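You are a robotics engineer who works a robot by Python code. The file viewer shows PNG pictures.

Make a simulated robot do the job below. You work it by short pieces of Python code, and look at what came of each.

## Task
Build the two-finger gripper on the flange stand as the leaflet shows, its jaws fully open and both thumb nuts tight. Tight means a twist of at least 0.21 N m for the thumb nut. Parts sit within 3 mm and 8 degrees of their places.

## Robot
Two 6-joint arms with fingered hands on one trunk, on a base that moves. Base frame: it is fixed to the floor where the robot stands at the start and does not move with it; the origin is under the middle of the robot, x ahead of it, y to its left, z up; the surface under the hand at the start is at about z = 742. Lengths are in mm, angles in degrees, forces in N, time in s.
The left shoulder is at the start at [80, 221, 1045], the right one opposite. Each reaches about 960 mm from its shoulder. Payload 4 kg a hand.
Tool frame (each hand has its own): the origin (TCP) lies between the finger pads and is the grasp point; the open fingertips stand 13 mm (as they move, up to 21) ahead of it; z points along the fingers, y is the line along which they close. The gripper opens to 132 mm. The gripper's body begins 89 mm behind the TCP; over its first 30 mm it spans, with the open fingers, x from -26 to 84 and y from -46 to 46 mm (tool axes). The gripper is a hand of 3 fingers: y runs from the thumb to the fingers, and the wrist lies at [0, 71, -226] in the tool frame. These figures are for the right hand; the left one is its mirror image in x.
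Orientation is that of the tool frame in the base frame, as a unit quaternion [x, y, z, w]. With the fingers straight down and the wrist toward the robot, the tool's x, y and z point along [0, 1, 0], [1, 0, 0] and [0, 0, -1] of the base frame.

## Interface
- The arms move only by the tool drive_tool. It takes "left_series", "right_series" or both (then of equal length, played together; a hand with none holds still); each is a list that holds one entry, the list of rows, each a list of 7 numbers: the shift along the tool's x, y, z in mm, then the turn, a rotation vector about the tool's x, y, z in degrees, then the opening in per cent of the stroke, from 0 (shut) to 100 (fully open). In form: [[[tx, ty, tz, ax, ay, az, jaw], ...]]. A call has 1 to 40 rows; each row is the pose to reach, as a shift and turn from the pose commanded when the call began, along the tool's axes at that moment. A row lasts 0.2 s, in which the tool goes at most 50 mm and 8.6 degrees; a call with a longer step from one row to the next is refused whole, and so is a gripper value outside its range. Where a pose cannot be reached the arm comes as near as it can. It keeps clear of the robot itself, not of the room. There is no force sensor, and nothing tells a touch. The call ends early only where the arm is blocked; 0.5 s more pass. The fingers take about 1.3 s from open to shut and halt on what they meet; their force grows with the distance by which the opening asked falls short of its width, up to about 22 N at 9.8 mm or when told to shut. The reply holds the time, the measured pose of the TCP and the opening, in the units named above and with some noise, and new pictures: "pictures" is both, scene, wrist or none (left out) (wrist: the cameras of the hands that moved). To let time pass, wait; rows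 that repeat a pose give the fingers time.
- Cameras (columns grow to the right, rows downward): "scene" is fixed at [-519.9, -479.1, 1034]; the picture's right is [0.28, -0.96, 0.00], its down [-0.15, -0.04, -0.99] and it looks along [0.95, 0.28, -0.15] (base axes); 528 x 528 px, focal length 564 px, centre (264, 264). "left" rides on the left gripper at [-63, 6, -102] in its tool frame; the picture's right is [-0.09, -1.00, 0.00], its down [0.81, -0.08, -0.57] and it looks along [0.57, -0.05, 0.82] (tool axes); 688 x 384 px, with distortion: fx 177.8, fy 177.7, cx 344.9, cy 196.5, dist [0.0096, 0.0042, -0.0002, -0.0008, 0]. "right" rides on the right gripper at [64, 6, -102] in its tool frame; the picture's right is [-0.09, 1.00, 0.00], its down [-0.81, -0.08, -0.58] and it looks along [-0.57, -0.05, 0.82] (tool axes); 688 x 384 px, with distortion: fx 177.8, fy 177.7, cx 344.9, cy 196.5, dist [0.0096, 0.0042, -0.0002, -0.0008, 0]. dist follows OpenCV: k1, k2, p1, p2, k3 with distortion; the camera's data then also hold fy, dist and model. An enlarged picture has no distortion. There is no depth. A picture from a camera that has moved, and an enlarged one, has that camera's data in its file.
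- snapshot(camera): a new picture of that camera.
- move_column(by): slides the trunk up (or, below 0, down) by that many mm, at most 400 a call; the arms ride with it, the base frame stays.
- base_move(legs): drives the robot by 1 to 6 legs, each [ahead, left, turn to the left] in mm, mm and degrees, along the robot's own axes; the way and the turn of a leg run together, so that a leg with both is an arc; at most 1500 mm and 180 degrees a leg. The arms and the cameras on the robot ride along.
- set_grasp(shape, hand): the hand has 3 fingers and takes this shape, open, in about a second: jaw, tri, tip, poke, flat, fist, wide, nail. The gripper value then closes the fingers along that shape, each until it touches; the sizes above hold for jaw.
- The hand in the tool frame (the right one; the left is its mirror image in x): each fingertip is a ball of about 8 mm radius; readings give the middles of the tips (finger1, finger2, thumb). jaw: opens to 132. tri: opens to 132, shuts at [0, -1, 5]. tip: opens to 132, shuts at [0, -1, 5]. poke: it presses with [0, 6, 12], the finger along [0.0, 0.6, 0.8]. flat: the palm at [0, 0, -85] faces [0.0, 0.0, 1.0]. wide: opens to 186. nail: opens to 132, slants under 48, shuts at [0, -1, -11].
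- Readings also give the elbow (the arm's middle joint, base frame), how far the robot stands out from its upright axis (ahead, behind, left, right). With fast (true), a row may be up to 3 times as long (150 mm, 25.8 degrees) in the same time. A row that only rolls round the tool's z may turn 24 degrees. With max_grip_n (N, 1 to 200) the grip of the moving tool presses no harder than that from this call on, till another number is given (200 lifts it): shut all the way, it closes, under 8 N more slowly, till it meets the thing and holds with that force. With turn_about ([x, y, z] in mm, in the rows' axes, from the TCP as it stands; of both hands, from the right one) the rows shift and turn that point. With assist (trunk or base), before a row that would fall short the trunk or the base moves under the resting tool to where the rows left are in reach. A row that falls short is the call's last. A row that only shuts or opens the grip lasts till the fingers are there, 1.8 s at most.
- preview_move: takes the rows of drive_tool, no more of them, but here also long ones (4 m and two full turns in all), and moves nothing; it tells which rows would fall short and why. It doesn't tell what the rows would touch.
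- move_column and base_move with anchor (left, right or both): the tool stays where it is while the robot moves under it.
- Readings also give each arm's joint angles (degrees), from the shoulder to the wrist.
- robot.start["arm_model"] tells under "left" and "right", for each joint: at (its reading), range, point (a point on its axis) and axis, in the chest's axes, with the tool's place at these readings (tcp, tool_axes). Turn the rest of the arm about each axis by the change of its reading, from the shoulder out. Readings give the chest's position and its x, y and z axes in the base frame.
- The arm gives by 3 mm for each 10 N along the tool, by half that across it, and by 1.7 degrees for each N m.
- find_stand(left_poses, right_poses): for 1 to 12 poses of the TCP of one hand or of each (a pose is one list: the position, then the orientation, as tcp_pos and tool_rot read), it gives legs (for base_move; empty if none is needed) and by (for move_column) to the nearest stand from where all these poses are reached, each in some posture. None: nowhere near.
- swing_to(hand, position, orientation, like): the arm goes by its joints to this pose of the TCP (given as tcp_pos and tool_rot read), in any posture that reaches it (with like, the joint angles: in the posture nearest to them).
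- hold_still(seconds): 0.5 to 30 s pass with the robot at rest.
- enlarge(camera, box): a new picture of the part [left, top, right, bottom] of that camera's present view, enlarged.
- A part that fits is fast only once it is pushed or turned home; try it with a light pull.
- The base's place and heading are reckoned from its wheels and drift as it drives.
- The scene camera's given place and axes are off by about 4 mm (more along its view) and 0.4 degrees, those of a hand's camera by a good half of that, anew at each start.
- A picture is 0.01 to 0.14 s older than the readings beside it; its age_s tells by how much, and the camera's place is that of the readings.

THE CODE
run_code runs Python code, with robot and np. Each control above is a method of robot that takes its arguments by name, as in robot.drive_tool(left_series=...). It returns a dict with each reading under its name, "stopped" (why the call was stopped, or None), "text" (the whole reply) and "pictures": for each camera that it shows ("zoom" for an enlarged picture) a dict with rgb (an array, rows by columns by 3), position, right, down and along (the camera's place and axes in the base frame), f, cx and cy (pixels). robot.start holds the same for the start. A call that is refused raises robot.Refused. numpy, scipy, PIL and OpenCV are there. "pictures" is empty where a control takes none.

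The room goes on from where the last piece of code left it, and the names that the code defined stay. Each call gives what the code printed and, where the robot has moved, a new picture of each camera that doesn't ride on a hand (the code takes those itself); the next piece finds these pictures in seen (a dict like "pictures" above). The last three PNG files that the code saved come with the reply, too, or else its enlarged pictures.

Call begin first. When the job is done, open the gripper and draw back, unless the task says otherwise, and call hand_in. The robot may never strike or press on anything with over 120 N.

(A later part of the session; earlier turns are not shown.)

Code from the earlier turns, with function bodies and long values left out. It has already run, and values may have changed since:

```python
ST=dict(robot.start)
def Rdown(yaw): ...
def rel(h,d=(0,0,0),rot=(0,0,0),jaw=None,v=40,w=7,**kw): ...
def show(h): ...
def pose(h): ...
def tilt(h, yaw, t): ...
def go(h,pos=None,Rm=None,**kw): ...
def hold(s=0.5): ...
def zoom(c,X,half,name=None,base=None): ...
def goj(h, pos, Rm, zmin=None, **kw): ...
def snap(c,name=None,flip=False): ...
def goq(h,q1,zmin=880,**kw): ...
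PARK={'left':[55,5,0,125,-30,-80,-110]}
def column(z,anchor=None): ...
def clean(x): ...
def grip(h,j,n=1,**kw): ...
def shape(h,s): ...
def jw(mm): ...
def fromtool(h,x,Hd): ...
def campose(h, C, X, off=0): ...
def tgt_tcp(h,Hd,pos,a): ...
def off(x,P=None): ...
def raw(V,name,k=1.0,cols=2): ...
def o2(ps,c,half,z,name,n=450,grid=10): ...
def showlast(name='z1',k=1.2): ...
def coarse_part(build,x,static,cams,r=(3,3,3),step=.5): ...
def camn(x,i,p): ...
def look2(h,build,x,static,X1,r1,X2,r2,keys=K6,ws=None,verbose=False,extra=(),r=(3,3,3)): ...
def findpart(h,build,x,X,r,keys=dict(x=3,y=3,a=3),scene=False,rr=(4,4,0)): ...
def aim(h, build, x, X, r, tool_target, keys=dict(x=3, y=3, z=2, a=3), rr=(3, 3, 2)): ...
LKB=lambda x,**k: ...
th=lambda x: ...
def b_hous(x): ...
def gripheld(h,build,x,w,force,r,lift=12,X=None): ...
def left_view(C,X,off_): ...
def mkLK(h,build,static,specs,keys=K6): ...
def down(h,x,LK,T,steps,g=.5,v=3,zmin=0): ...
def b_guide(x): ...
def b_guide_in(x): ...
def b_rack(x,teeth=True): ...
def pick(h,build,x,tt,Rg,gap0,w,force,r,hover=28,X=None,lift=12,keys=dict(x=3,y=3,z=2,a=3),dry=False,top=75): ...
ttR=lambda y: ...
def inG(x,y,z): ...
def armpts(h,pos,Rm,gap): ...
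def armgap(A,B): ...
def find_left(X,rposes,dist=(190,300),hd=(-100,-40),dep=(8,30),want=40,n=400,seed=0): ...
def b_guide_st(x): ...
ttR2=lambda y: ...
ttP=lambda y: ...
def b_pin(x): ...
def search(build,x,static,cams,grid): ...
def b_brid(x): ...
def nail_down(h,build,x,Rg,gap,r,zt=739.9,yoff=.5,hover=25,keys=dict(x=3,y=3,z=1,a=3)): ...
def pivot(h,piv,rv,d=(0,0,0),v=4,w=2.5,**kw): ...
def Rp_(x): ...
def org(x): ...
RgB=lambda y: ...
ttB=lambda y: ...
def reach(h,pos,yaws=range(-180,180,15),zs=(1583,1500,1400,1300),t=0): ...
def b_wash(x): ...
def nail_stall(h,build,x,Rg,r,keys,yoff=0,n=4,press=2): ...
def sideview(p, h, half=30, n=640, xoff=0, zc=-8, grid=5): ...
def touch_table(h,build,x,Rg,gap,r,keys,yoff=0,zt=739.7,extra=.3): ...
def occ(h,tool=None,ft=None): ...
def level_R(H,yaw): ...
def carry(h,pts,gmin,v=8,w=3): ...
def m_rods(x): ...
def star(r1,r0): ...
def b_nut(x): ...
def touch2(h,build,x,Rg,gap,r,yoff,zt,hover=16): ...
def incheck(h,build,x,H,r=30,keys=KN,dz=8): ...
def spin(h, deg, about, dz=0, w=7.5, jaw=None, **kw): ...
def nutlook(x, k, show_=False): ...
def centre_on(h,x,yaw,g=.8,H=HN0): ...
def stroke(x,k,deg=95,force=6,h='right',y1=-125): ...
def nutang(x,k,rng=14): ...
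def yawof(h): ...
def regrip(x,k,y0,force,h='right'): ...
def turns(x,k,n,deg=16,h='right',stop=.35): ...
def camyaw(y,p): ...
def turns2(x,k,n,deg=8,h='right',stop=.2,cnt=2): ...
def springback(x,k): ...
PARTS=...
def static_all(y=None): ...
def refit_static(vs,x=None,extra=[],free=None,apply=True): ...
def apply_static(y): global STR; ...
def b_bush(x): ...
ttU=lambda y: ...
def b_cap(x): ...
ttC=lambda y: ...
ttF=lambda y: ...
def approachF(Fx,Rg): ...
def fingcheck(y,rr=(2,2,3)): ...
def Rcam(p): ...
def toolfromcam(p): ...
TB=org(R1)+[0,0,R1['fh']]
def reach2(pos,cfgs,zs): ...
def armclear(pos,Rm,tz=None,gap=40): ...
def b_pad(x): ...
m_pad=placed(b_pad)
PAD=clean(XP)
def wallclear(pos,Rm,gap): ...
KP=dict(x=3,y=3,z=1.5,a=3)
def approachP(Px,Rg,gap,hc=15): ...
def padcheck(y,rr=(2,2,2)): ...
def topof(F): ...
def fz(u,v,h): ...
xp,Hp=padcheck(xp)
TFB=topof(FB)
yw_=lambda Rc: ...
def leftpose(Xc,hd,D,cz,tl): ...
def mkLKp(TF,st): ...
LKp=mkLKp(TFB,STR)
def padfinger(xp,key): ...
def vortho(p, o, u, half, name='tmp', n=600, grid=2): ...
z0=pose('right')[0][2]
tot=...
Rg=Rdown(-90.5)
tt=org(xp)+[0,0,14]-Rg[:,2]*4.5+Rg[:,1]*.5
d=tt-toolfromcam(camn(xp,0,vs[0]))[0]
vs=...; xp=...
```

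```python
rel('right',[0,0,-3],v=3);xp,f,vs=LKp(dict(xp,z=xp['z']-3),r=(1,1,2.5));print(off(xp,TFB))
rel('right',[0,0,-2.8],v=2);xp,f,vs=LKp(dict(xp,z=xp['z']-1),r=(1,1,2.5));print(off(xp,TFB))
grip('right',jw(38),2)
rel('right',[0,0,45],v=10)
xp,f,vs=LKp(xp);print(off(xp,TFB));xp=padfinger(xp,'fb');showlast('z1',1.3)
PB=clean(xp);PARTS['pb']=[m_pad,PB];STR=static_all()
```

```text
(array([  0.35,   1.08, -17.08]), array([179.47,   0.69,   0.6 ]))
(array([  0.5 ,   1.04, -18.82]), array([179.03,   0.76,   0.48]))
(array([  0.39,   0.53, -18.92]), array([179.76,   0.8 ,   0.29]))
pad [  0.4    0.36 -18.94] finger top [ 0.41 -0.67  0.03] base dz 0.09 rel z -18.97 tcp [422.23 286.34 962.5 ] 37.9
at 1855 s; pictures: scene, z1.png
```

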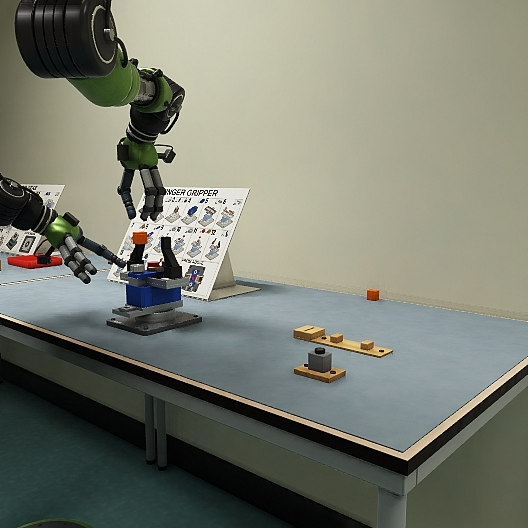

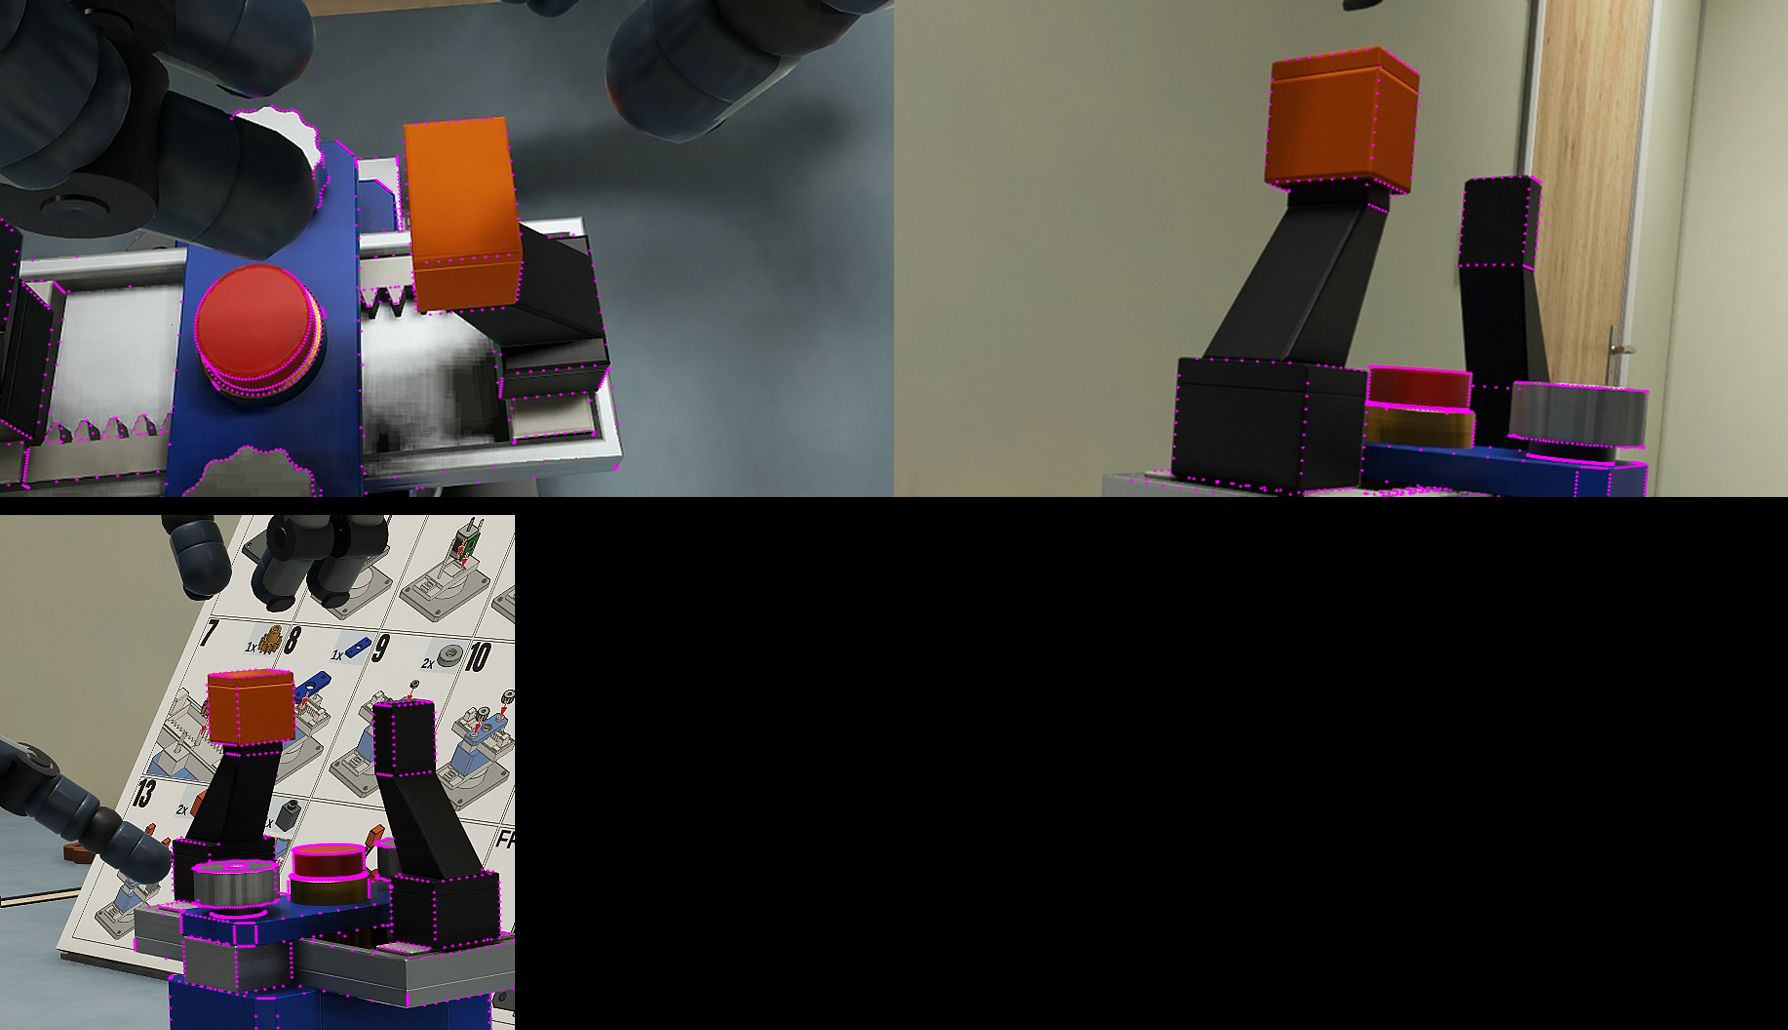

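```python
go('left',*campose('left',np.array([322,488,903.]),TB+[0,0,15],-15),v=15)
go('left',[440,470,960],tilt('left',-135,10));go('left',[490,640,1060],tilt('left',-115,5));goq('left',PARK['left']);show('left')
go('right',[470,230,1010],Rdown(-85),v=20)
P1=dict(PAD,x=899,y=20,a=90)
for tz in (1300,1250,1200):
  for yw,tl in [(90,10),(90,15),(90,20),(90,25),(90,30),(-90,-15),(-90,-25),(120,20),(60,20)]:
    Rg=tilt('right',yw,tl);tt=org(P1)+[0,0,15]-Rg[:,2]*4.5
    print(tz,yw,tl,Rg[:,2].round(2),wallclear(tt,Rg,40),armclear(tt,Rg,tz),armclear(tt+[0,0,50],Rg,tz))
```

```text
goq box [ 395.  638. 1064.] [ 546. 1128. 1362.]
left [ 397.73 1127.09 1361.5 ] yaw -42.6 z [0.377, 0.606, -0.7] gap 131.9 q [  67.9   27.9    0.   112.7  -30.   -80.5 -110.3] t 1864.8
1300 90 10 [ 0.17 -0.   -0.98] (np.float64(12.4), array([-12.,  28.,   5.])) None (24, 176, [526.0, 83.0, 1121.0])
1300 90 15 [ 0.26 -0.   -0.97] (np.float64(12.6), array([-12.,  28.,   5.])) None (37, 132, [499.0, 83.0, 1077.0])
1300 90 20 [ 0.34 -0.   -0.94] (np.float64(12.9), array([-12.,  28.,   5.])) (34, 119, [489.0, 83.0, 1064.0]) (38, 106, [477.0, 83.0, 1051.0])
1300 90 25 [ 0.42 -0.   -0.91] (np.float64(13.2), array([-12.,  28.,   5.])) (42, 93, [466.0, 83.0, 1038.0]) (40, 87, [458.0, 82.0, 1030.0])
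1300 90 30 [ 0.5  -0.   -0.87] (np.float64(13.7), array([-12.,  28.,   5.])) (48, 77, [446.0, 82.0, 1019.0]) (43, 73, [440.0, 82.0, 1014.0])
1300 -90 -15 [ 0.26  0.   -0.97] (np.float64(-19.8), array([  68.,    6., -115.])) None (30, 195, [509.0, 14.0, 1102.0])
1300 -90 -25 [ 0.42  0.   -0.91] (np.float64(3.9), array([  68.,    6., -115.])) (35, 156, [477.0, 17.0, 1057.0]) (35, 144, [466.0, 19.0, 1044.0])
1300 120 20 [ 0.3   0.17 -0.94] (np.float64(9.2), array([  0., -29.,   4.])) (47, 101, [457.0, 61.0, 1029.0]) (55, 97, [452.0, 61.0, 1025.0])
1300 60 20 [ 0.3  -0.17 -0.94] (np.float64(-2.2), array([-12.,  41.,  -9.])) None None
1250 90 10 [ 0.17 -0.   -0.98] (np.float64(12.4), array([-12.,  28.,   5.])) (24, 138, [526.0, 83.0, 1071.0]) (29, 121, [516.0, 83.0, 1052.0])
1250 90 15 [ 0.26 -0.   -0.97] (np.float64(12.6), array([-12.,  28.,   5.])) (37, 97, [499.0, 83.0, 1027.0]) (30, 93, [495.0, 83.0, 1023.0])
1250 90 20 [ 0.34 -0.   -0.94] (np.float64(12.9), array([-12.,  28.,   5.])) (38, 73, [477.0, 83.0, 1001.0]) (32, 73, [477.0, 83.0, 1000.0])
1250 90 25 [ 0.42 -0.   -0.91] (np.float64(13.2), array([-12.,  28.,   5.])) (40, 57, [458.0, 82.0, 980.0]) (34, 58, [459.0, 82.0, 982.0])
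1250 90 30 [ 0.5  -0.   -0.87] (np.float64(13.7), array([-12.,  28.,   5.])) (43, 47, [440.0, 82.0, 964.0]) (37, 48, [442.0, 82.0, 966.0])
1250 -90 -15 [ 0.26  0.   -0.97] (np.float64(-19.8), array([  68.,    6., -115.])) (30, 164, [509.0, 14.0, 1052.0]) (26, 154, [502.0, 16.0, 1040.0])
1250 -90 -25 [ 0.42  0.   -0.91] (np.float64(3.9), array([  68.,    6., -115.])) (35, 120, [466.0, 19.0, 994.0]) (29, 120, [465.0, 19.0, 994.0])
1250 120 20 [ 0.3   0.17 -0.94] (np.float64(9.2), array([  0., -29.,   4.])) (55, 72, [452.0, 61.0, 975.0]) (48, 74, [455.0, 61.0, 978.0])
1250 60 20 [ 0.3  -0.17 -0.94] (np.float64(-2.2), array([-12.,  41.,  -9.])) None (18, 132, [526.0, 98.0, 1072.0])
1200 90 10 [ 0.17 -0.   -0.98] (np.float64(12.4), array([-12.,  28.,   5.])) (29, 91, [516.0, 83.0, 1002.0]) (23, 92, [516.0, 83.0, 1003.0])
1200 90 15 [ 0.26 -0.   -0.97] (np.float64(12.6), array([-12.,  28.,   5.])) (30, 68, [495.0, 83.0, 973.0]) (24, 71, [499.0, 83.0, 978.0])
1200 90 20 [ 0.34 -0.   -0.94] (np.float64(12.9), array([-12.,  28.,   5.])) (32, 52, [477.0, 83.0, 950.0]) (26, 56, [483.0, 83.0, 957.0])
1200 90 25 [ 0.42 -0.   -0.91] (np.float64(13.2), array([-12.,  28.,   5.])) (34, 39, [459.0, 82.0, 932.0]) (29, 45, [466.0, 83.0, 939.0])
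1200 90 30 [ 0.5  -0.   -0.87] (np.float64(13.7), array([-12.,  28.,   5.])) (37, 28, [442.0, 82.0, 916.0]) (32, 33, [450.0, 82.0, 923.0])
1200 -90 -15 [ 0.26  0.   -0.97] (np.float64(-19.8), array([  68.,    6., -115.])) (26, 131, [502.0, 16.0, 990.0]) (20, 133, [504.0, 15.0, 992.0])
1200 -90 -25 [ 0.42  0.   -0.91] (np.float64(3.9), array([  68.,    6., -115.])) (29, 99, [465.0, 19.0, 944.0]) (23, 104, [471.0, 18.0, 950.0])
1200 120 20 [ 0.3   0.17 -0.94] (np.float64(9.2), array([  0., -29.,   4.])) (48, 54, [455.0, 61.0, 928.0]) (41, 60, [463.0, 61.0, 936.0])
1200 60 20 [ 0.3  -0.17 -0.94] (np.float64(-2.2), array([-12.,  41.,  -9.])) (18, 98, [526.0, 98.0, 1022.0]) (12, 93, [523.0, 98.0, 1016.0])
at 1867 s; pictures: scene
```

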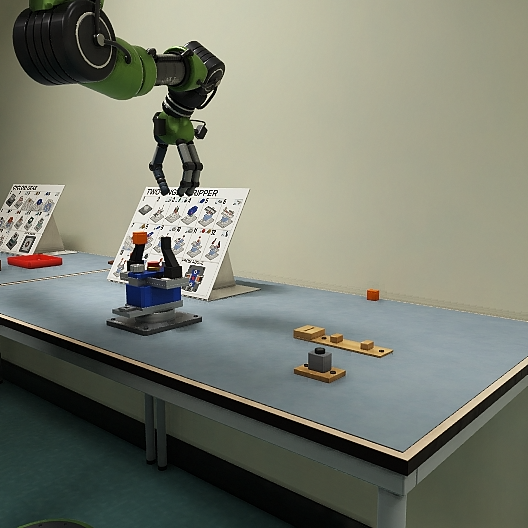

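```python
for p,Rm,tz in [([640,40,1000],Rdown(-85),1583),([640,20,1000],tilt('right',110,8),1583),([640,20,847],tilt('right',110,8),1430),([790,10,1000],tilt('right',95,12),1430),([790,10,825],tilt('right',95,12),1255),([860,15,825],tilt('right',90,13),1255)]:
    print(p,tz,armclear(np.array(p,float),Rm,tz))
go('right',[640,40,1000],Rdown(-85),v=25)
goj('right',[640,20,1000],tilt('right',110,8));show('right')
```

```text
[640, 40, 1000] 1583 (9, 273, [311.0, 48.0, 1226.0])
[640, 20, 1000] 1583 (37, 257, [243.0, 76.0, 1209.0])
[640, 20, 847] 1430 (37, 132, [243.0, 76.0, 1056.0])
[790, 10, 1000] 1430 (19, 158, [408.0, 76.0, 1119.0])
[790, 10, 825] 1255 (19, 47, [408.0, 76.0, 944.0])
[860, 15, 825] 1255 (23, 70, [469.0, 80.0, 996.0])
goj box [640.  20. 993.] [ 731.   61. 1014.] tilt 46
right [639.51  18.03 999.3 ] yaw 110.1 z [0.129, 0.044, -0.991] gap 37.9 q [   0.6    0.9    0.    98.1  -35.5  -78.5 -106.5] t 1877.1
at 1877 s; pictures: scene
```

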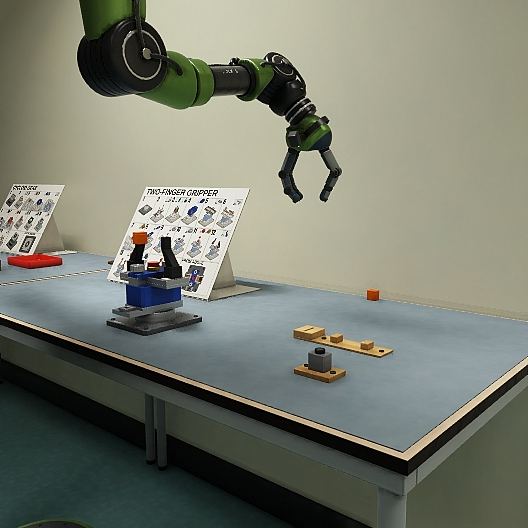

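```python
Rg=tilt('right',90,13)
column(1430)
for p,tz in [([840,12,990],1430),([840,12,830],1270),([870,15,850],1270)]: print(p,tz,armclear(np.array(p,float),Rg,tz))
go('right',[840,12,990],Rg,v=20)
column(1270);show('right')
go('right',[870,15,820],Rg,v=12)
vs=[snap('right'),zoom('right',[899,20,753],45),zoom('scene',[899,20,790],90)];raw(vs,'z1',k=1.3)
```

```text
[840, 12, 990] 1430 (22, 187, [450.0, 79.0, 1153.0])
[840, 12, 830] 1270 (22, 65, [450.0, 79.0, 993.0])
[870, 15, 850] 1270 (24, 88, [479.0, 80.0, 1022.0])
right [841.85  13.26 827.8 ] yaw 90.2 z [0.227, 0.002, -0.974] gap 37.9 q [ -0.3  36.1   0.   70.4 -40.2 -92.9 -91.6] t 1885.0
at 1886 s; pictures: scene, z1.png
```

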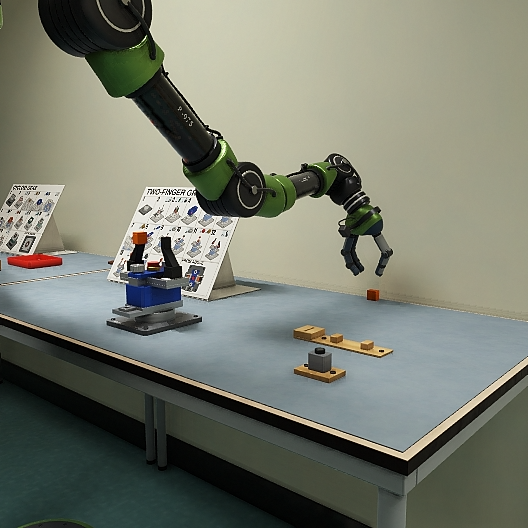

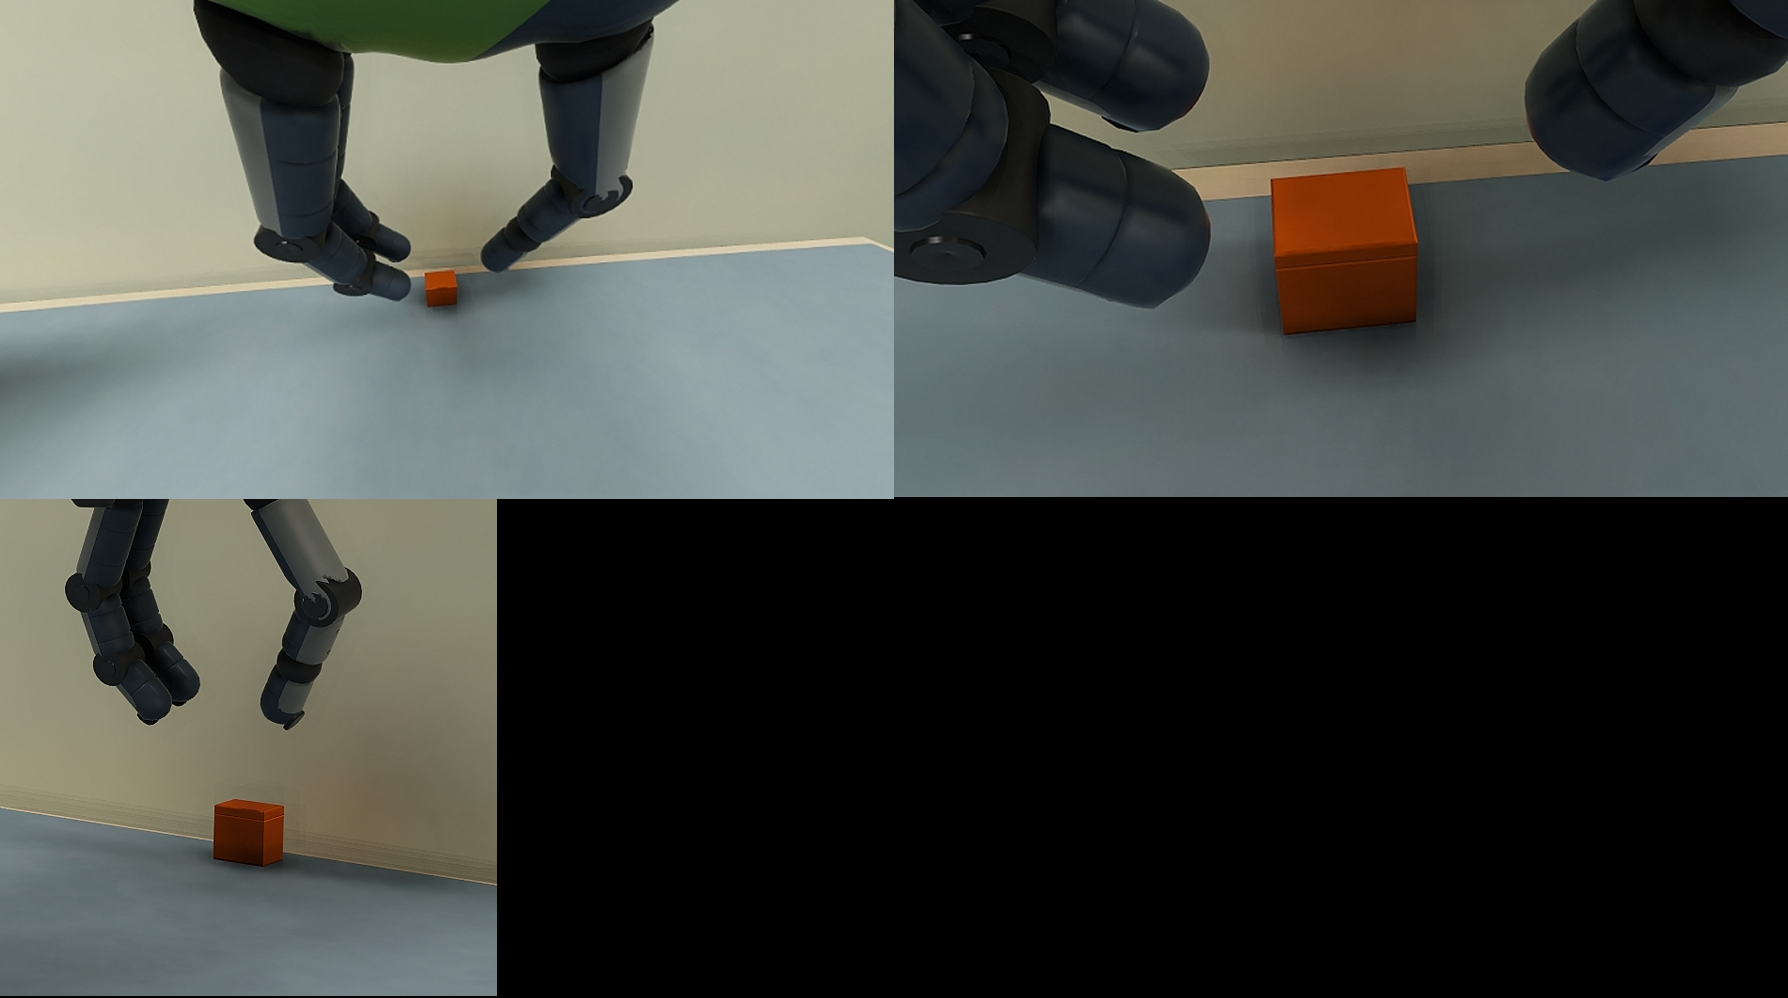

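```python
print(KP)
P1=findpart('right',m_pad,P1,org(P1)+[0,0,12],45,KP,(6,6,1));print(P1);showlast('z1',1.3)
o2([vs[0]],[905,20],50,741.5,'z2',n=700,grid=10)
for tz in(1270,1255):
  for tl in (11,13,15):
    Rg=tilt('right',P1['a'],tl);tt=org(P1)+[0,0,15]-Rg[:,2]*4.5;print(tz,tl,wallclear(tt,Rg,42),armclear(tt,Rg,tz))
```

```text
{'x': 3, 'y': 3, 'z': 1.5, 'a': 3}
fit {'x': (898.51, 0.73), 'y': (19.33, 0.16), 'z': (741.26, 0.96), 'a': (90.33, 1.19)} n [56] med [0.04]
{'x': np.float64(898.5129536941902), 'y': np.float64(19.326560836887598), 'z': np.float64(741.2581475115722), 'a': np.float64(90.32583769089268), 'l': np.float64(11.983599732088033), 'w': np.float64(8.508753584513116), 'h': np.float64(23.53869477510415)}
1270 11 (np.float64(13.1), array([-12.,  29.,   5.])) (18, 161, [530.0, 83.0, 1098.0])
1270 13 (np.float64(13.1), array([-12.,  29.,   5.])) (27, 132, [514.0, 83.0, 1070.0])
1270 15 (np.float64(13.2), array([-12.,  29.,   5.])) (33, 115, [503.0, 83.0, 1052.0])
1255 11 (np.float64(13.1), array([-12.,  29.,   5.])) (27, 132, [520.0, 83.0, 1065.0])
1255 13 (np.float64(13.1), array([-12.,  29.,   5.])) (33, 114, [509.0, 83.0, 1046.0])
1255 15 (np.float64(13.2), array([-12.,  29.,   5.])) (37, 100, [499.0, 82.0, 1032.0])
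at 1886 s; pictures: z1.png, z2.png
```

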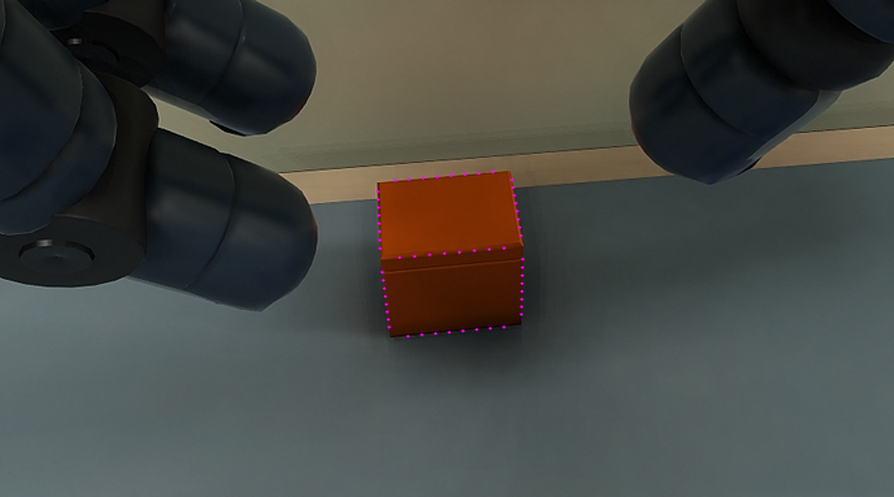

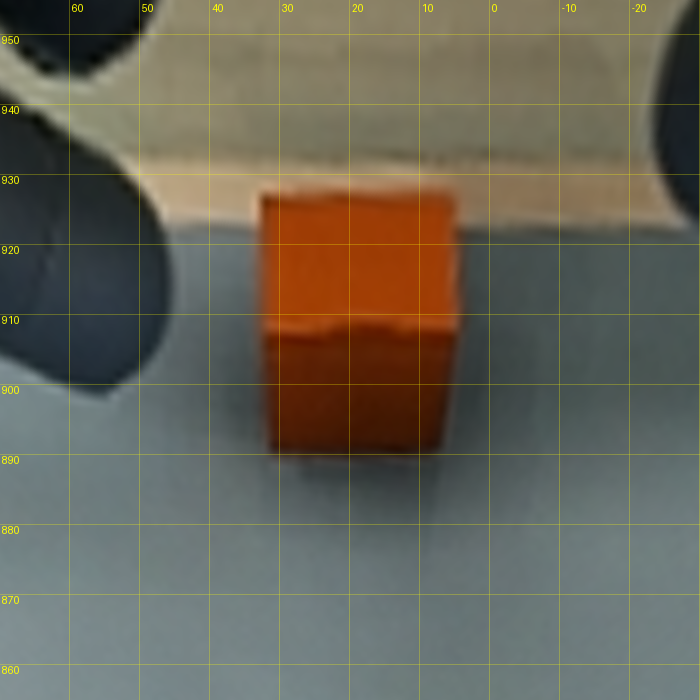

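```python
column(1255)
Rg=tilt('right',90.3,11)
y=approachP(P1,Rg,44,hc=14.5);show('right')
vs=[zoom('right',[899,20,753],45),zoom('scene',[899,20,770],60)];raw(vs,'z1',k=1.3)
```

```text
fit {'x': (900.33, 0.61), 'y': (18.73, 0.17), 'z': (741.76, 0.87), 'a': (90.21, 1.22)} n [56] med [0.06]
[  3.41  -1.09 -32.48]
fit {'x': (899.26, 0.63), 'y': (17.98, 0.17), 'z': (742.33, 0.78), 'a': (90.24, 1.3)} n [56] med [0.08]
[  0.13  -0.2  -11.49]
fit {'x': (898.51, 0.63), 'y': (19.36, 0.17), 'z': (741.38, 0.74), 'a': (90.51, 1.32)} n [56] med [0.05]
[-0.49 -0.15 -0.7 ] [898.73  18.43 761.4 ]
right [898.73  18.43 761.4 ] yaw 90.2 z [0.191, -0.006, -0.982] gap 43.3 q [ -0.7  52.    0.   32.6 -41.4 -78.2 -78.4] t 1890.8
at 1891 s; pictures: scene, z1.png
```

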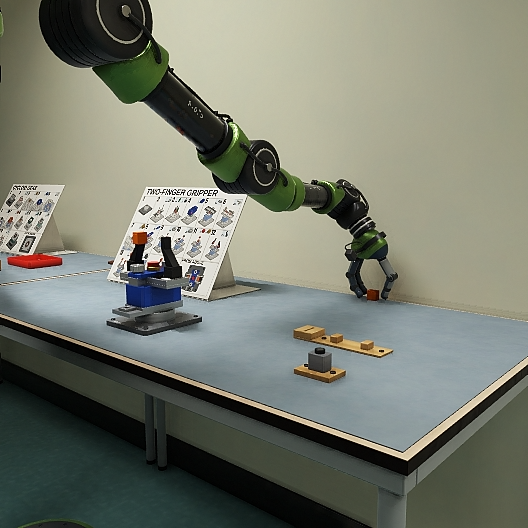

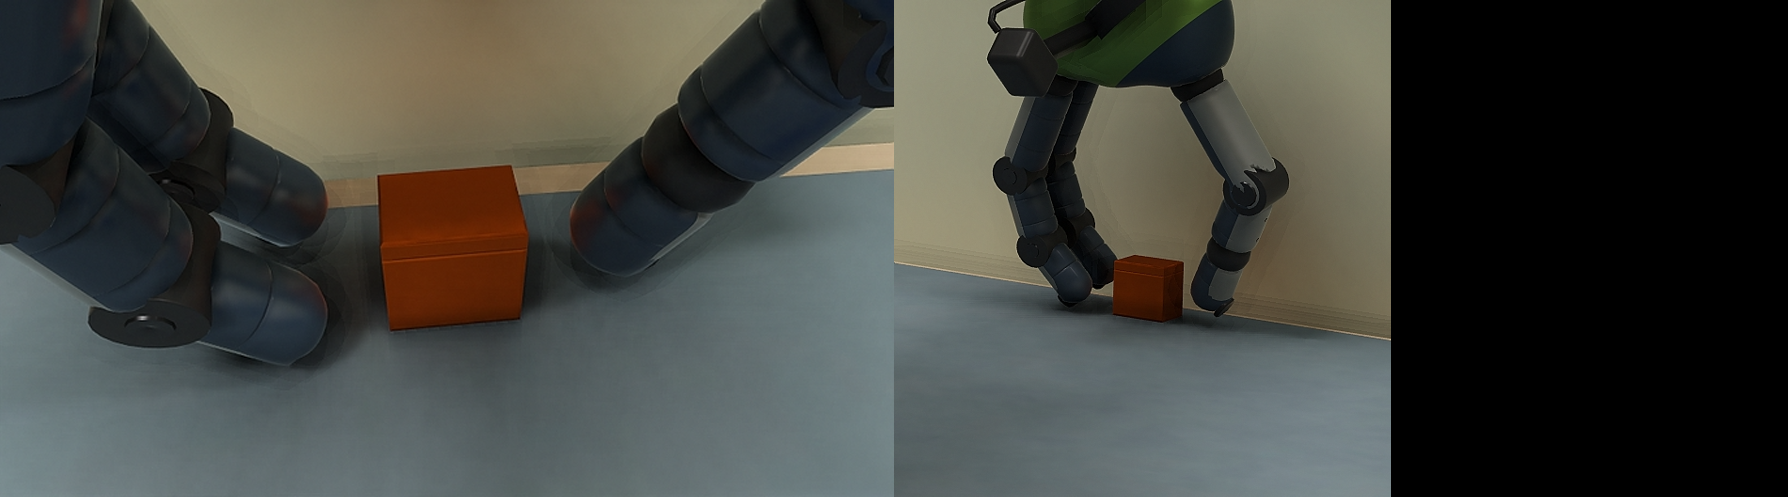

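```python
grip('right',jw(30),1,max_grip_n=4);grip('right',0,2,max_grip_n=4);print(ST['right_fingertips'],ST['right_finger_gap'])
xp,Hp=padcheck(y);showlast('z1',1.35)
rel('right',[0,0,4],v=2);print(ST['right_fingertips'],ST['right_finger_gap'])
xp,Hp=padcheck(fromtool('right',xp,Hp));showlast('z2',1.35)
```

```text
[[12.1, 17.3, 5.3], [-12.0, 17.3, 6.1], [-0.2, -20.4, 4.3]] 18.9
Traceback (most recent call last):
  File "code275", line 2, in <module>
    xp,Hp=padcheck(y);showlast('z1',1.35)
          ~~~~~~~~^^^
  File "code244", line 7, in padcheck
    y=coarse_part(m_pad,clean(y),[],vs[:1],rr);y=fit(m_pad,y,vs[:1],KP6,ws=(1.5,1,.7));LAST[:]=[m_pad,y,vs];H=intool('right',y,toolfromcam(vs[0]));print('in hand',H[0],H[1][:,2],H[1][:,0],ST['right_finger_gap']);return clean(y),H
                                                 ~~~^^^^^^^^^^^^^^^^^^^^^^^^^^^^^^^^^^
  File "code28", line 65, in fit
    keys=[k for k in sig];x=dict(x0);m0=np.array([x0[k] for k in keys],float);sg=np.array([sig[k] for k in keys],float)
                                                  ~~^^^
KeyError: 'b'
at 1894 s; pictures: scene, 5264_zoom.png, 5266_zoom.png
```

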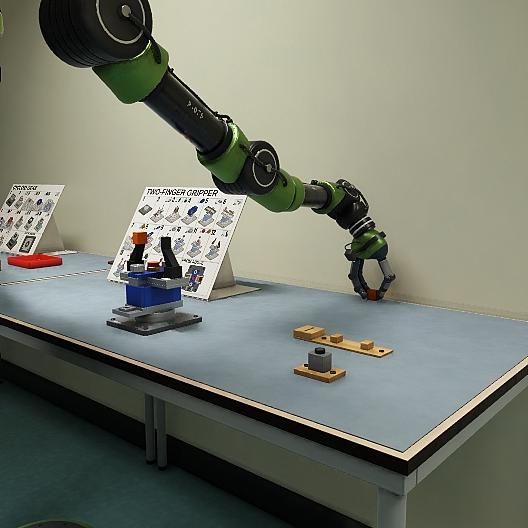

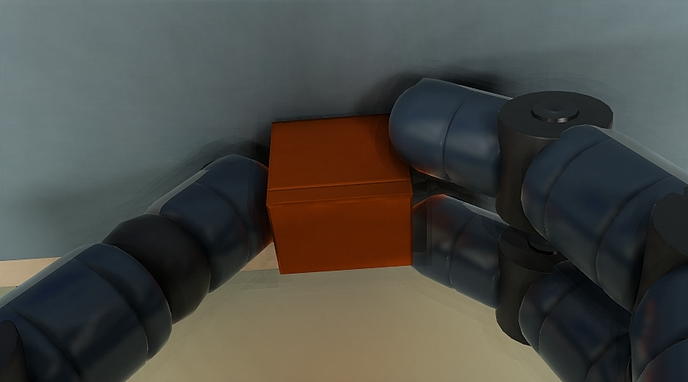

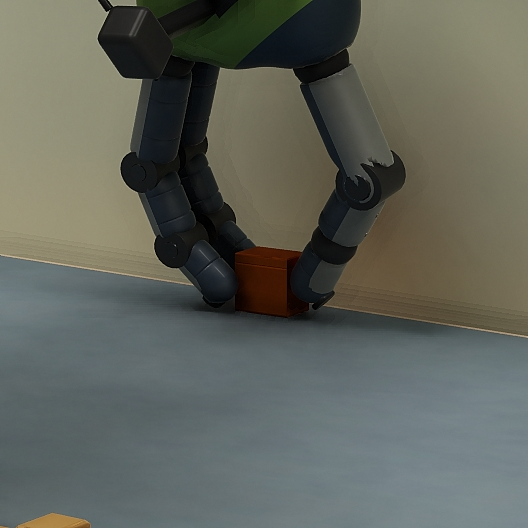

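```python
y=dict(y,b=0,c=0)
xp,Hp=padcheck(y)
rel('right',[0,0,4],v=2);print(ST['right_fingertips'],ST['right_finger_gap'])
xp,Hp=padcheck(fromtool('right',xp,Hp));showlast('z2',1.35)
```

```text
fit {'x': (899.56, 0.75), 'y': (18.66, 0.61), 'z': (741.17, 0.86), 'a': (89.47, 1.74), 'b': (0.95, 1.62), 'c': (-0.9, 1.2)} n [49] med [0.06]
in hand [ 1.77 -1.5  20.01] [-0.17  0.01 -0.98] [-0.01  1.    0.01] 18.9
[[12.1, 17.3, 5.3], [-12.0, 17.3, 6.1], [-0.2, -20.4, 4.3]] 18.7
fit {'x': (900.54, 0.73), 'y': (18.43, 0.6), 'z': (744.61, 0.85), 'a': (89.03, 1.65), 'b': (1.61, 1.57), 'c': (-1.48, 1.16)} n [50] med [0.05]
in hand [ 1.8  -1.58 20.01] [-0.17  0.02 -0.99] [-0.01  1.    0.03] 18.7
at 1895 s; pictures: scene, z2.png
```

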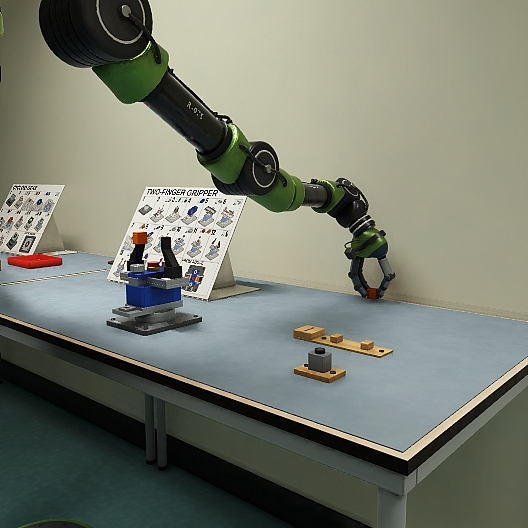

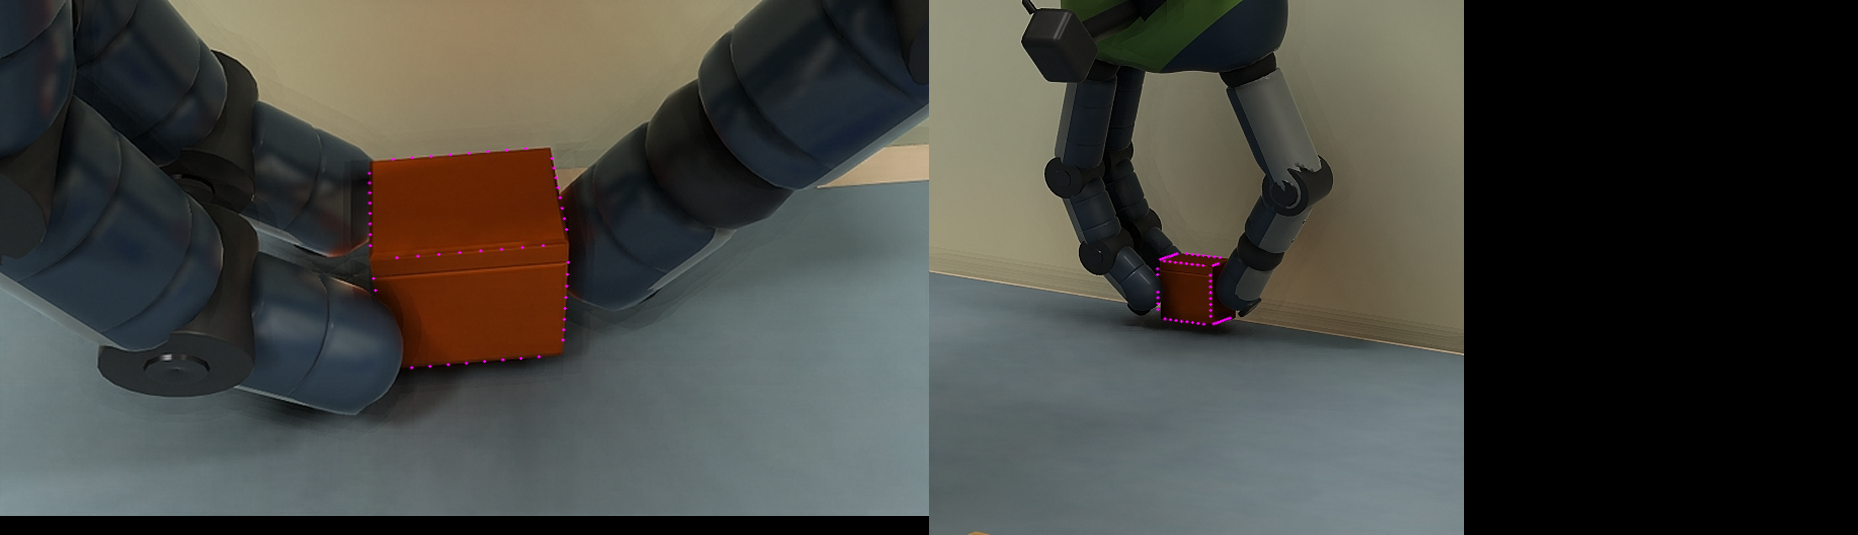

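```python
Rg=tilt('right',90.3,11)
seq=[([830,10,772],1255),([830,10,772],1340),([740,0,772],1340),([740,0,772],1430),([660,0,772],1430),([660,0,772],1480)]
for p,tz in seq: print(p,tz,armclear(np.array(p,float),Rg,tz))
rel('right',[-10,0,6],v=3)
carry('right',[([830,10,772],Rg)],16,v=8)
xp,Hp=padcheck(fromtool('right',xp,Hp));print(ST['right_fingertips'])
```

```text
[830, 10, 772] 1255 (26, 55, [443.0, 78.0, 972.0])
[830, 10, 772] 1340 (37, 111, [449.0, 78.0, 1062.0])
[740, 0, 772] 1340 (30, 69, [353.0, 74.0, 998.0])
[740, 0, 772] 1430 (42, 124, [368.0, 74.0, 1095.0])
[660, 0, 772] 1430 (38, 111, [280.0, 75.0, 1063.0])
[660, 0, 772] 1480 (45, 130, [295.0, 75.0, 1117.0])
at [830  10 772] gap 19.2
fit {'x': (830.41, 0.73), 'y': (8.74, 0.61), 'z': (753.18, 0.88), 'a': (88.21, 1.72), 'b': (0.46, 1.62), 'c': (-1.17, 1.1)} n [50] med [0.05]
in hand [ 1.21 -2.18 20.76] [-0.17  0.01 -0.99] [-0.03  1.    0.02] 19.2
[[12.0, 15.6, 4.0], [-11.8, 17.3, 4.8], [-0.2, -20.4, 4.3]]
at 1899 s; pictures: scene, 5282_zoom.png, 5284_zoom.png
```

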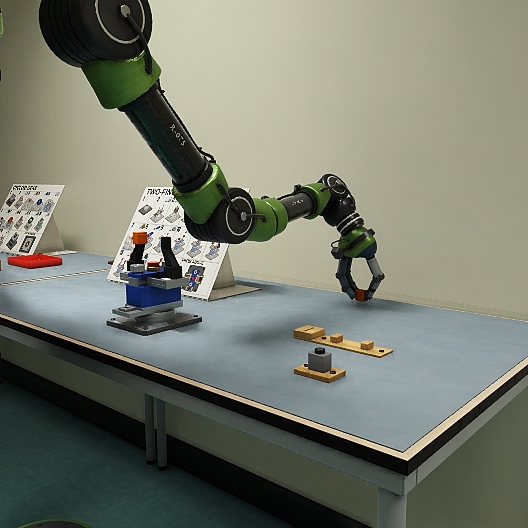

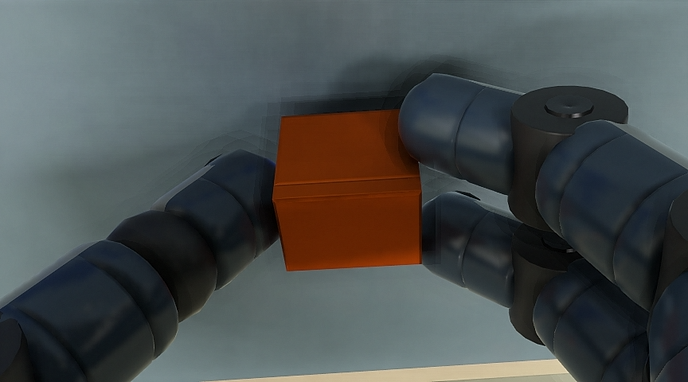

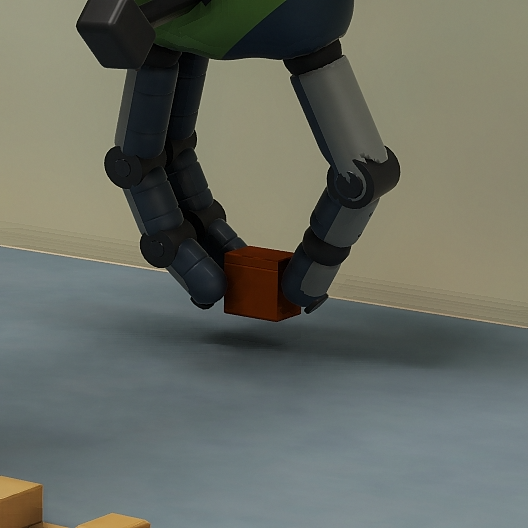

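```python
column(1340,'right');print(pose('right')[0],ST['right_finger_gap'])
carry('right',[([740,0,770],Rg)],16,v=8)
xp,Hp=padcheck(fromtool('right',xp,Hp));print(ST['right_fingertips'])
for t_ in (0,11): reach('right',[680,-10,762],zs=(1430,1380),t=t_)
```

```text
[828.92  10.3  773.  ] 19.2
at [740   0 770] gap 19.1
fit {'x': (743.0, 0.71), 'y': (-2.77, 0.58), 'z': (749.88, 0.85), 'a': (87.8, 1.66), 'b': (0.12, 1.54), 'c': (-1.45, 1.07)} n [49] med [0.03]
in hand [ 1.07 -2.01 20.74] [-0.16  0.01 -0.99] [-0.04  1.    0.01] 19.1
[[12.0, 15.6, 4.0], [-11.8, 17.3, 4.8], [-0.2, -20.4, 4.3]]
1430 [(-180, 9, 8, -44), (-165, 31, 9, -49), (-150, 50, 10, -57), (-135, 49, 13, -66), (-120, 40, 16, -75), (-105, 31, 20, -84), (-90, 24, 23, -91), (-75, 18, 27, -97), (-60, 13, 31, -102), (-45, 11, 35, -104), (-30, 10, 38, -105), (-15, 10, 40, -105), (0, 10, 39, -105), (15, 10, 37, -105), (30, 11, 34, -104), (45, 15, 30, -100), (60, 20, 26, -95), (75, 26, 22, -89), (90, 34, 19, -81), (105, 43, 15, -72), (120, 52, 12, -63), (135, 44, 10, -54), (150, 24, 8, -47)]
1380 [(-180, 7, 6, -53), (-165, 27, 7, -57), (-150, 45, 9, -65), (-135, 42, 12, -73), (-120, 33, 14, -82), (-105, 24, 18, -91), (-90, 16, 21, -99), (-75, 9, 24, -106), (45, 5, 26, -110), (60, 11, 23, -104), (75, 19, 20, -96), (90, 27, 17, -88), (105, 36, 13, -79), (120, 45, 11, -70), (135, 39, 8, -62), (150, 21, 7, -56)]
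1430 [(-180, 17, 9, -48), (-165, 36, 13, -56), (-150, 51, 16, -64), (-135, 43, 21, -72), (-120, 35, 25, -80), (-105, 29, 30, -86), (-90, 24, 35, -91), (-75, 19, 41, -93), (0, 10, 38, -105), (15, 9, 32, -106), (30, 11, 27, -104), (45, 16, 23, -99), (60, 23, 18, -92), (75, 31, 14, -84), (90, 41, 11, -74), (105, 51, 8, -64), (120, 61, 6, -54), (135, 41, 6, -46), (150, 16, 6, -42)]
1380 [(-180, 12, 8, -56), (-165, 30, 11, -63), (-150, 44, 14, -71), (-135, 35, 18, -80), (-120, 27, 22, -88), (-105, 20, 26, -95), (-90, 13, 30, -102), (-75, 8, 33, -107), (45, 8, 20, -107), (60, 15, 16, -100), (75, 24, 13, -91), (90, 34, 9, -81), (105, 44, 7, -71), (120, 53, 5, -62), (135, 37, 4, -54), (150, 15, 5, -51)]
at 1904 s; pictures: scene, 5290_zoom.png, 5292_zoom.png
```

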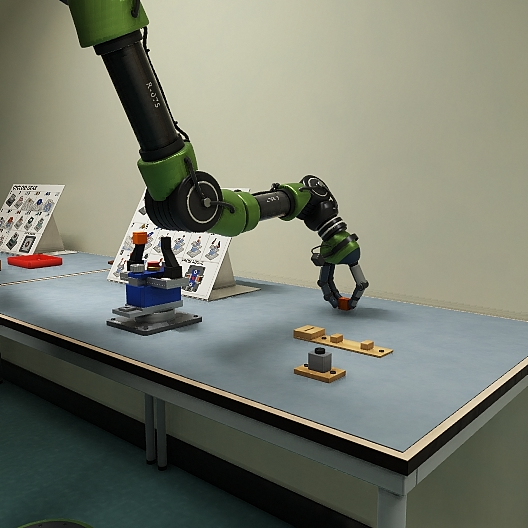

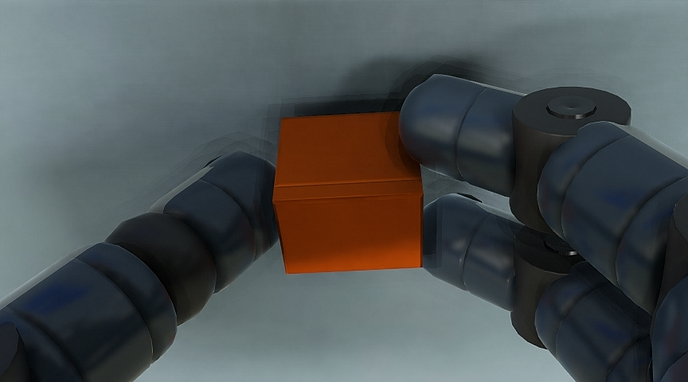

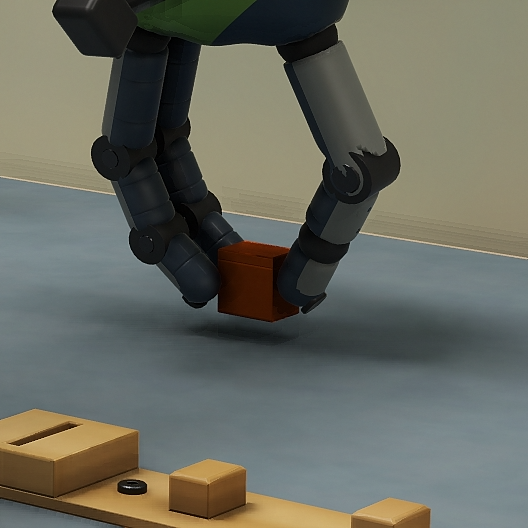

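```python
column(1430,'right');print(pose('right')[0],ST['right_finger_gap'])
pr,Rr=tgt_tcp('right',Hp,[680,-10,749],128);print(pr,yw_(Rr),armclear(pr,Rr))
carry('right',[(pr,Rr)],16,v=8,w=3)
xp,Hp=padcheck(fromtool('right',xp,Hp))
dz=xp['z']-741.4
rel('right',[0,0,-dz+1],v=3);xp,Hp=padcheck(fromtool('right',xp,Hp))
rel('right',[0,0,-1.8],v=2);xp,Hp=padcheck(fromtool('right',xp,Hp));showlast('z1',1.35)
```

```text
[741.84  -2.31 768.6 ] 19.1
[677.04 -10.03 769.65] 130.2 (47, 127, [270.0, 66.0, 1058.0])
at [677. -10. 770.] gap 18.9
fit {'x': (678.14, 0.78), 'y': (-5.83, 0.55), 'z': (750.23, 0.94), 'a': (127.08, 1.72), 'b': (-0.43, 1.58), 'c': (-1.06, 1.1)} n [48] med [0.03]
in hand [ 0.79 -1.35 20.74] [-0.14 -0.   -0.99] [-0.05  1.    0.  ] 18.9
fit {'x': (678.2, 0.75), 'y': (-5.75, 0.54), 'z': (742.2, 0.9), 'a': (126.89, 1.67), 'b': (-0.46, 1.57), 'c': (-1.15, 1.08)} n [48] med [0.04]
in hand [ 0.56 -1.41 21.06] [-0.14 -0.   -0.99] [-0.05  1.    0.  ] 18.9
fit {'x': (679.68, 0.75), 'y': (-6.02, 0.55), 'z': (741.56, 0.9), 'a': (126.97, 1.63), 'b': (-0.38, 1.57), 'c': (-1.08, 1.1)} n [50] med [0.05]
in hand [ 0.48 -1.48 21.27] [-0.14 -0.   -0.99] [-0.05  1.    0.01] 18.9
at 1911 s; pictures: scene, z1.png
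```

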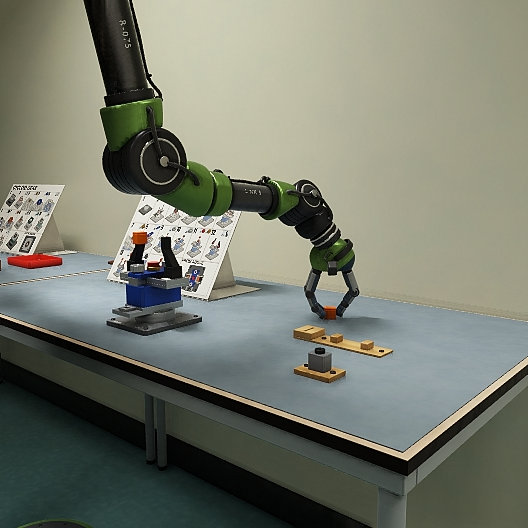

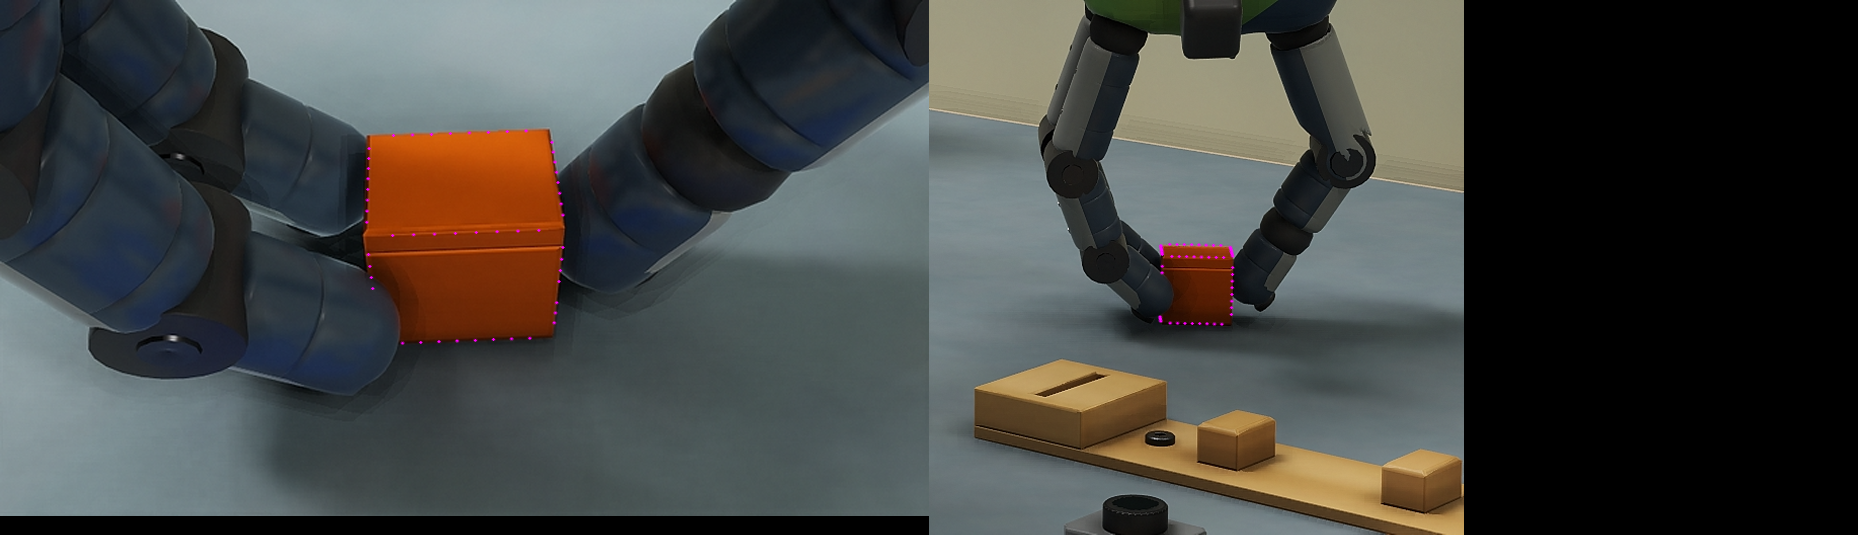

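```python
rel('right',[0,0,-.8],v=2)
grip('right',jw(46),2);rel('right',[0,0,30],v=8)
P1=findpart('right',m_pad,dict(xp,b=0,c=0),org(xp)+[0,0,12],40,KP,(3,3,1))
go('right',[660,-10,860],tilt('right',125,8),v=15)
column(1500);show('right')
Rg=tilt('right',P1['a']+90,10)
print(armclear(np.array([660,-10,900.]),Rg),armclear(org(P1)+[0,0,20],Rg),armclear(org(P1)+[0,0,20],Rg,1450))
goj('right',[660,-10,930],tilt('right',-20,0),zmin=860);goj('right',[670,-10,900],Rg,zmin=850);show('right')
```

```text
fit {'x': (679.51, 0.51), 'y': (-6.94, 0.38), 'z': (741.28, 0.89), 'a': (126.04, 1.24)} n [56] med [0.05]
right [660.34  -9.77 932.  ] yaw 125.0 z [0.112, 0.077, -0.991] gap 44.8 q [   7.     2.5    0.    98.   -26.1  -68.8 -126.1] t 1917.6
(37, 214, [304.0, 36.0, 1144.0]) (35, 225, [378.0, 13.0, 1179.0]) (51, 176, [342.0, 25.0, 1107.0])
Traceback (most recent call last):
  File "code280", line 8, in <module>
    goj('right',[660,-10,930],tilt('right',-20,0),zmin=860);goj('right',[670,-10,900],Rg,zmin=850);show('right')
    ~~~^^^^^^^^^^^^^^^^^^^^^^^^^^^^^^^^^^^^^^^^^^^^^^^^^^^^
  File "code29", line 32, in goj
    if m<1: raise Exception(f'target bad {m} {q1}')
            ^^^^^^^^^^^^^^^^^^^^^^^^^^^^^^^^^^^^^^^
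Exception: target bad -16.36486780387861 [  12.21   25.88    0.     65.91    7.15 -131.36   10.96]
at 1918 s; pictures: scene, 5316_zoom.png
```

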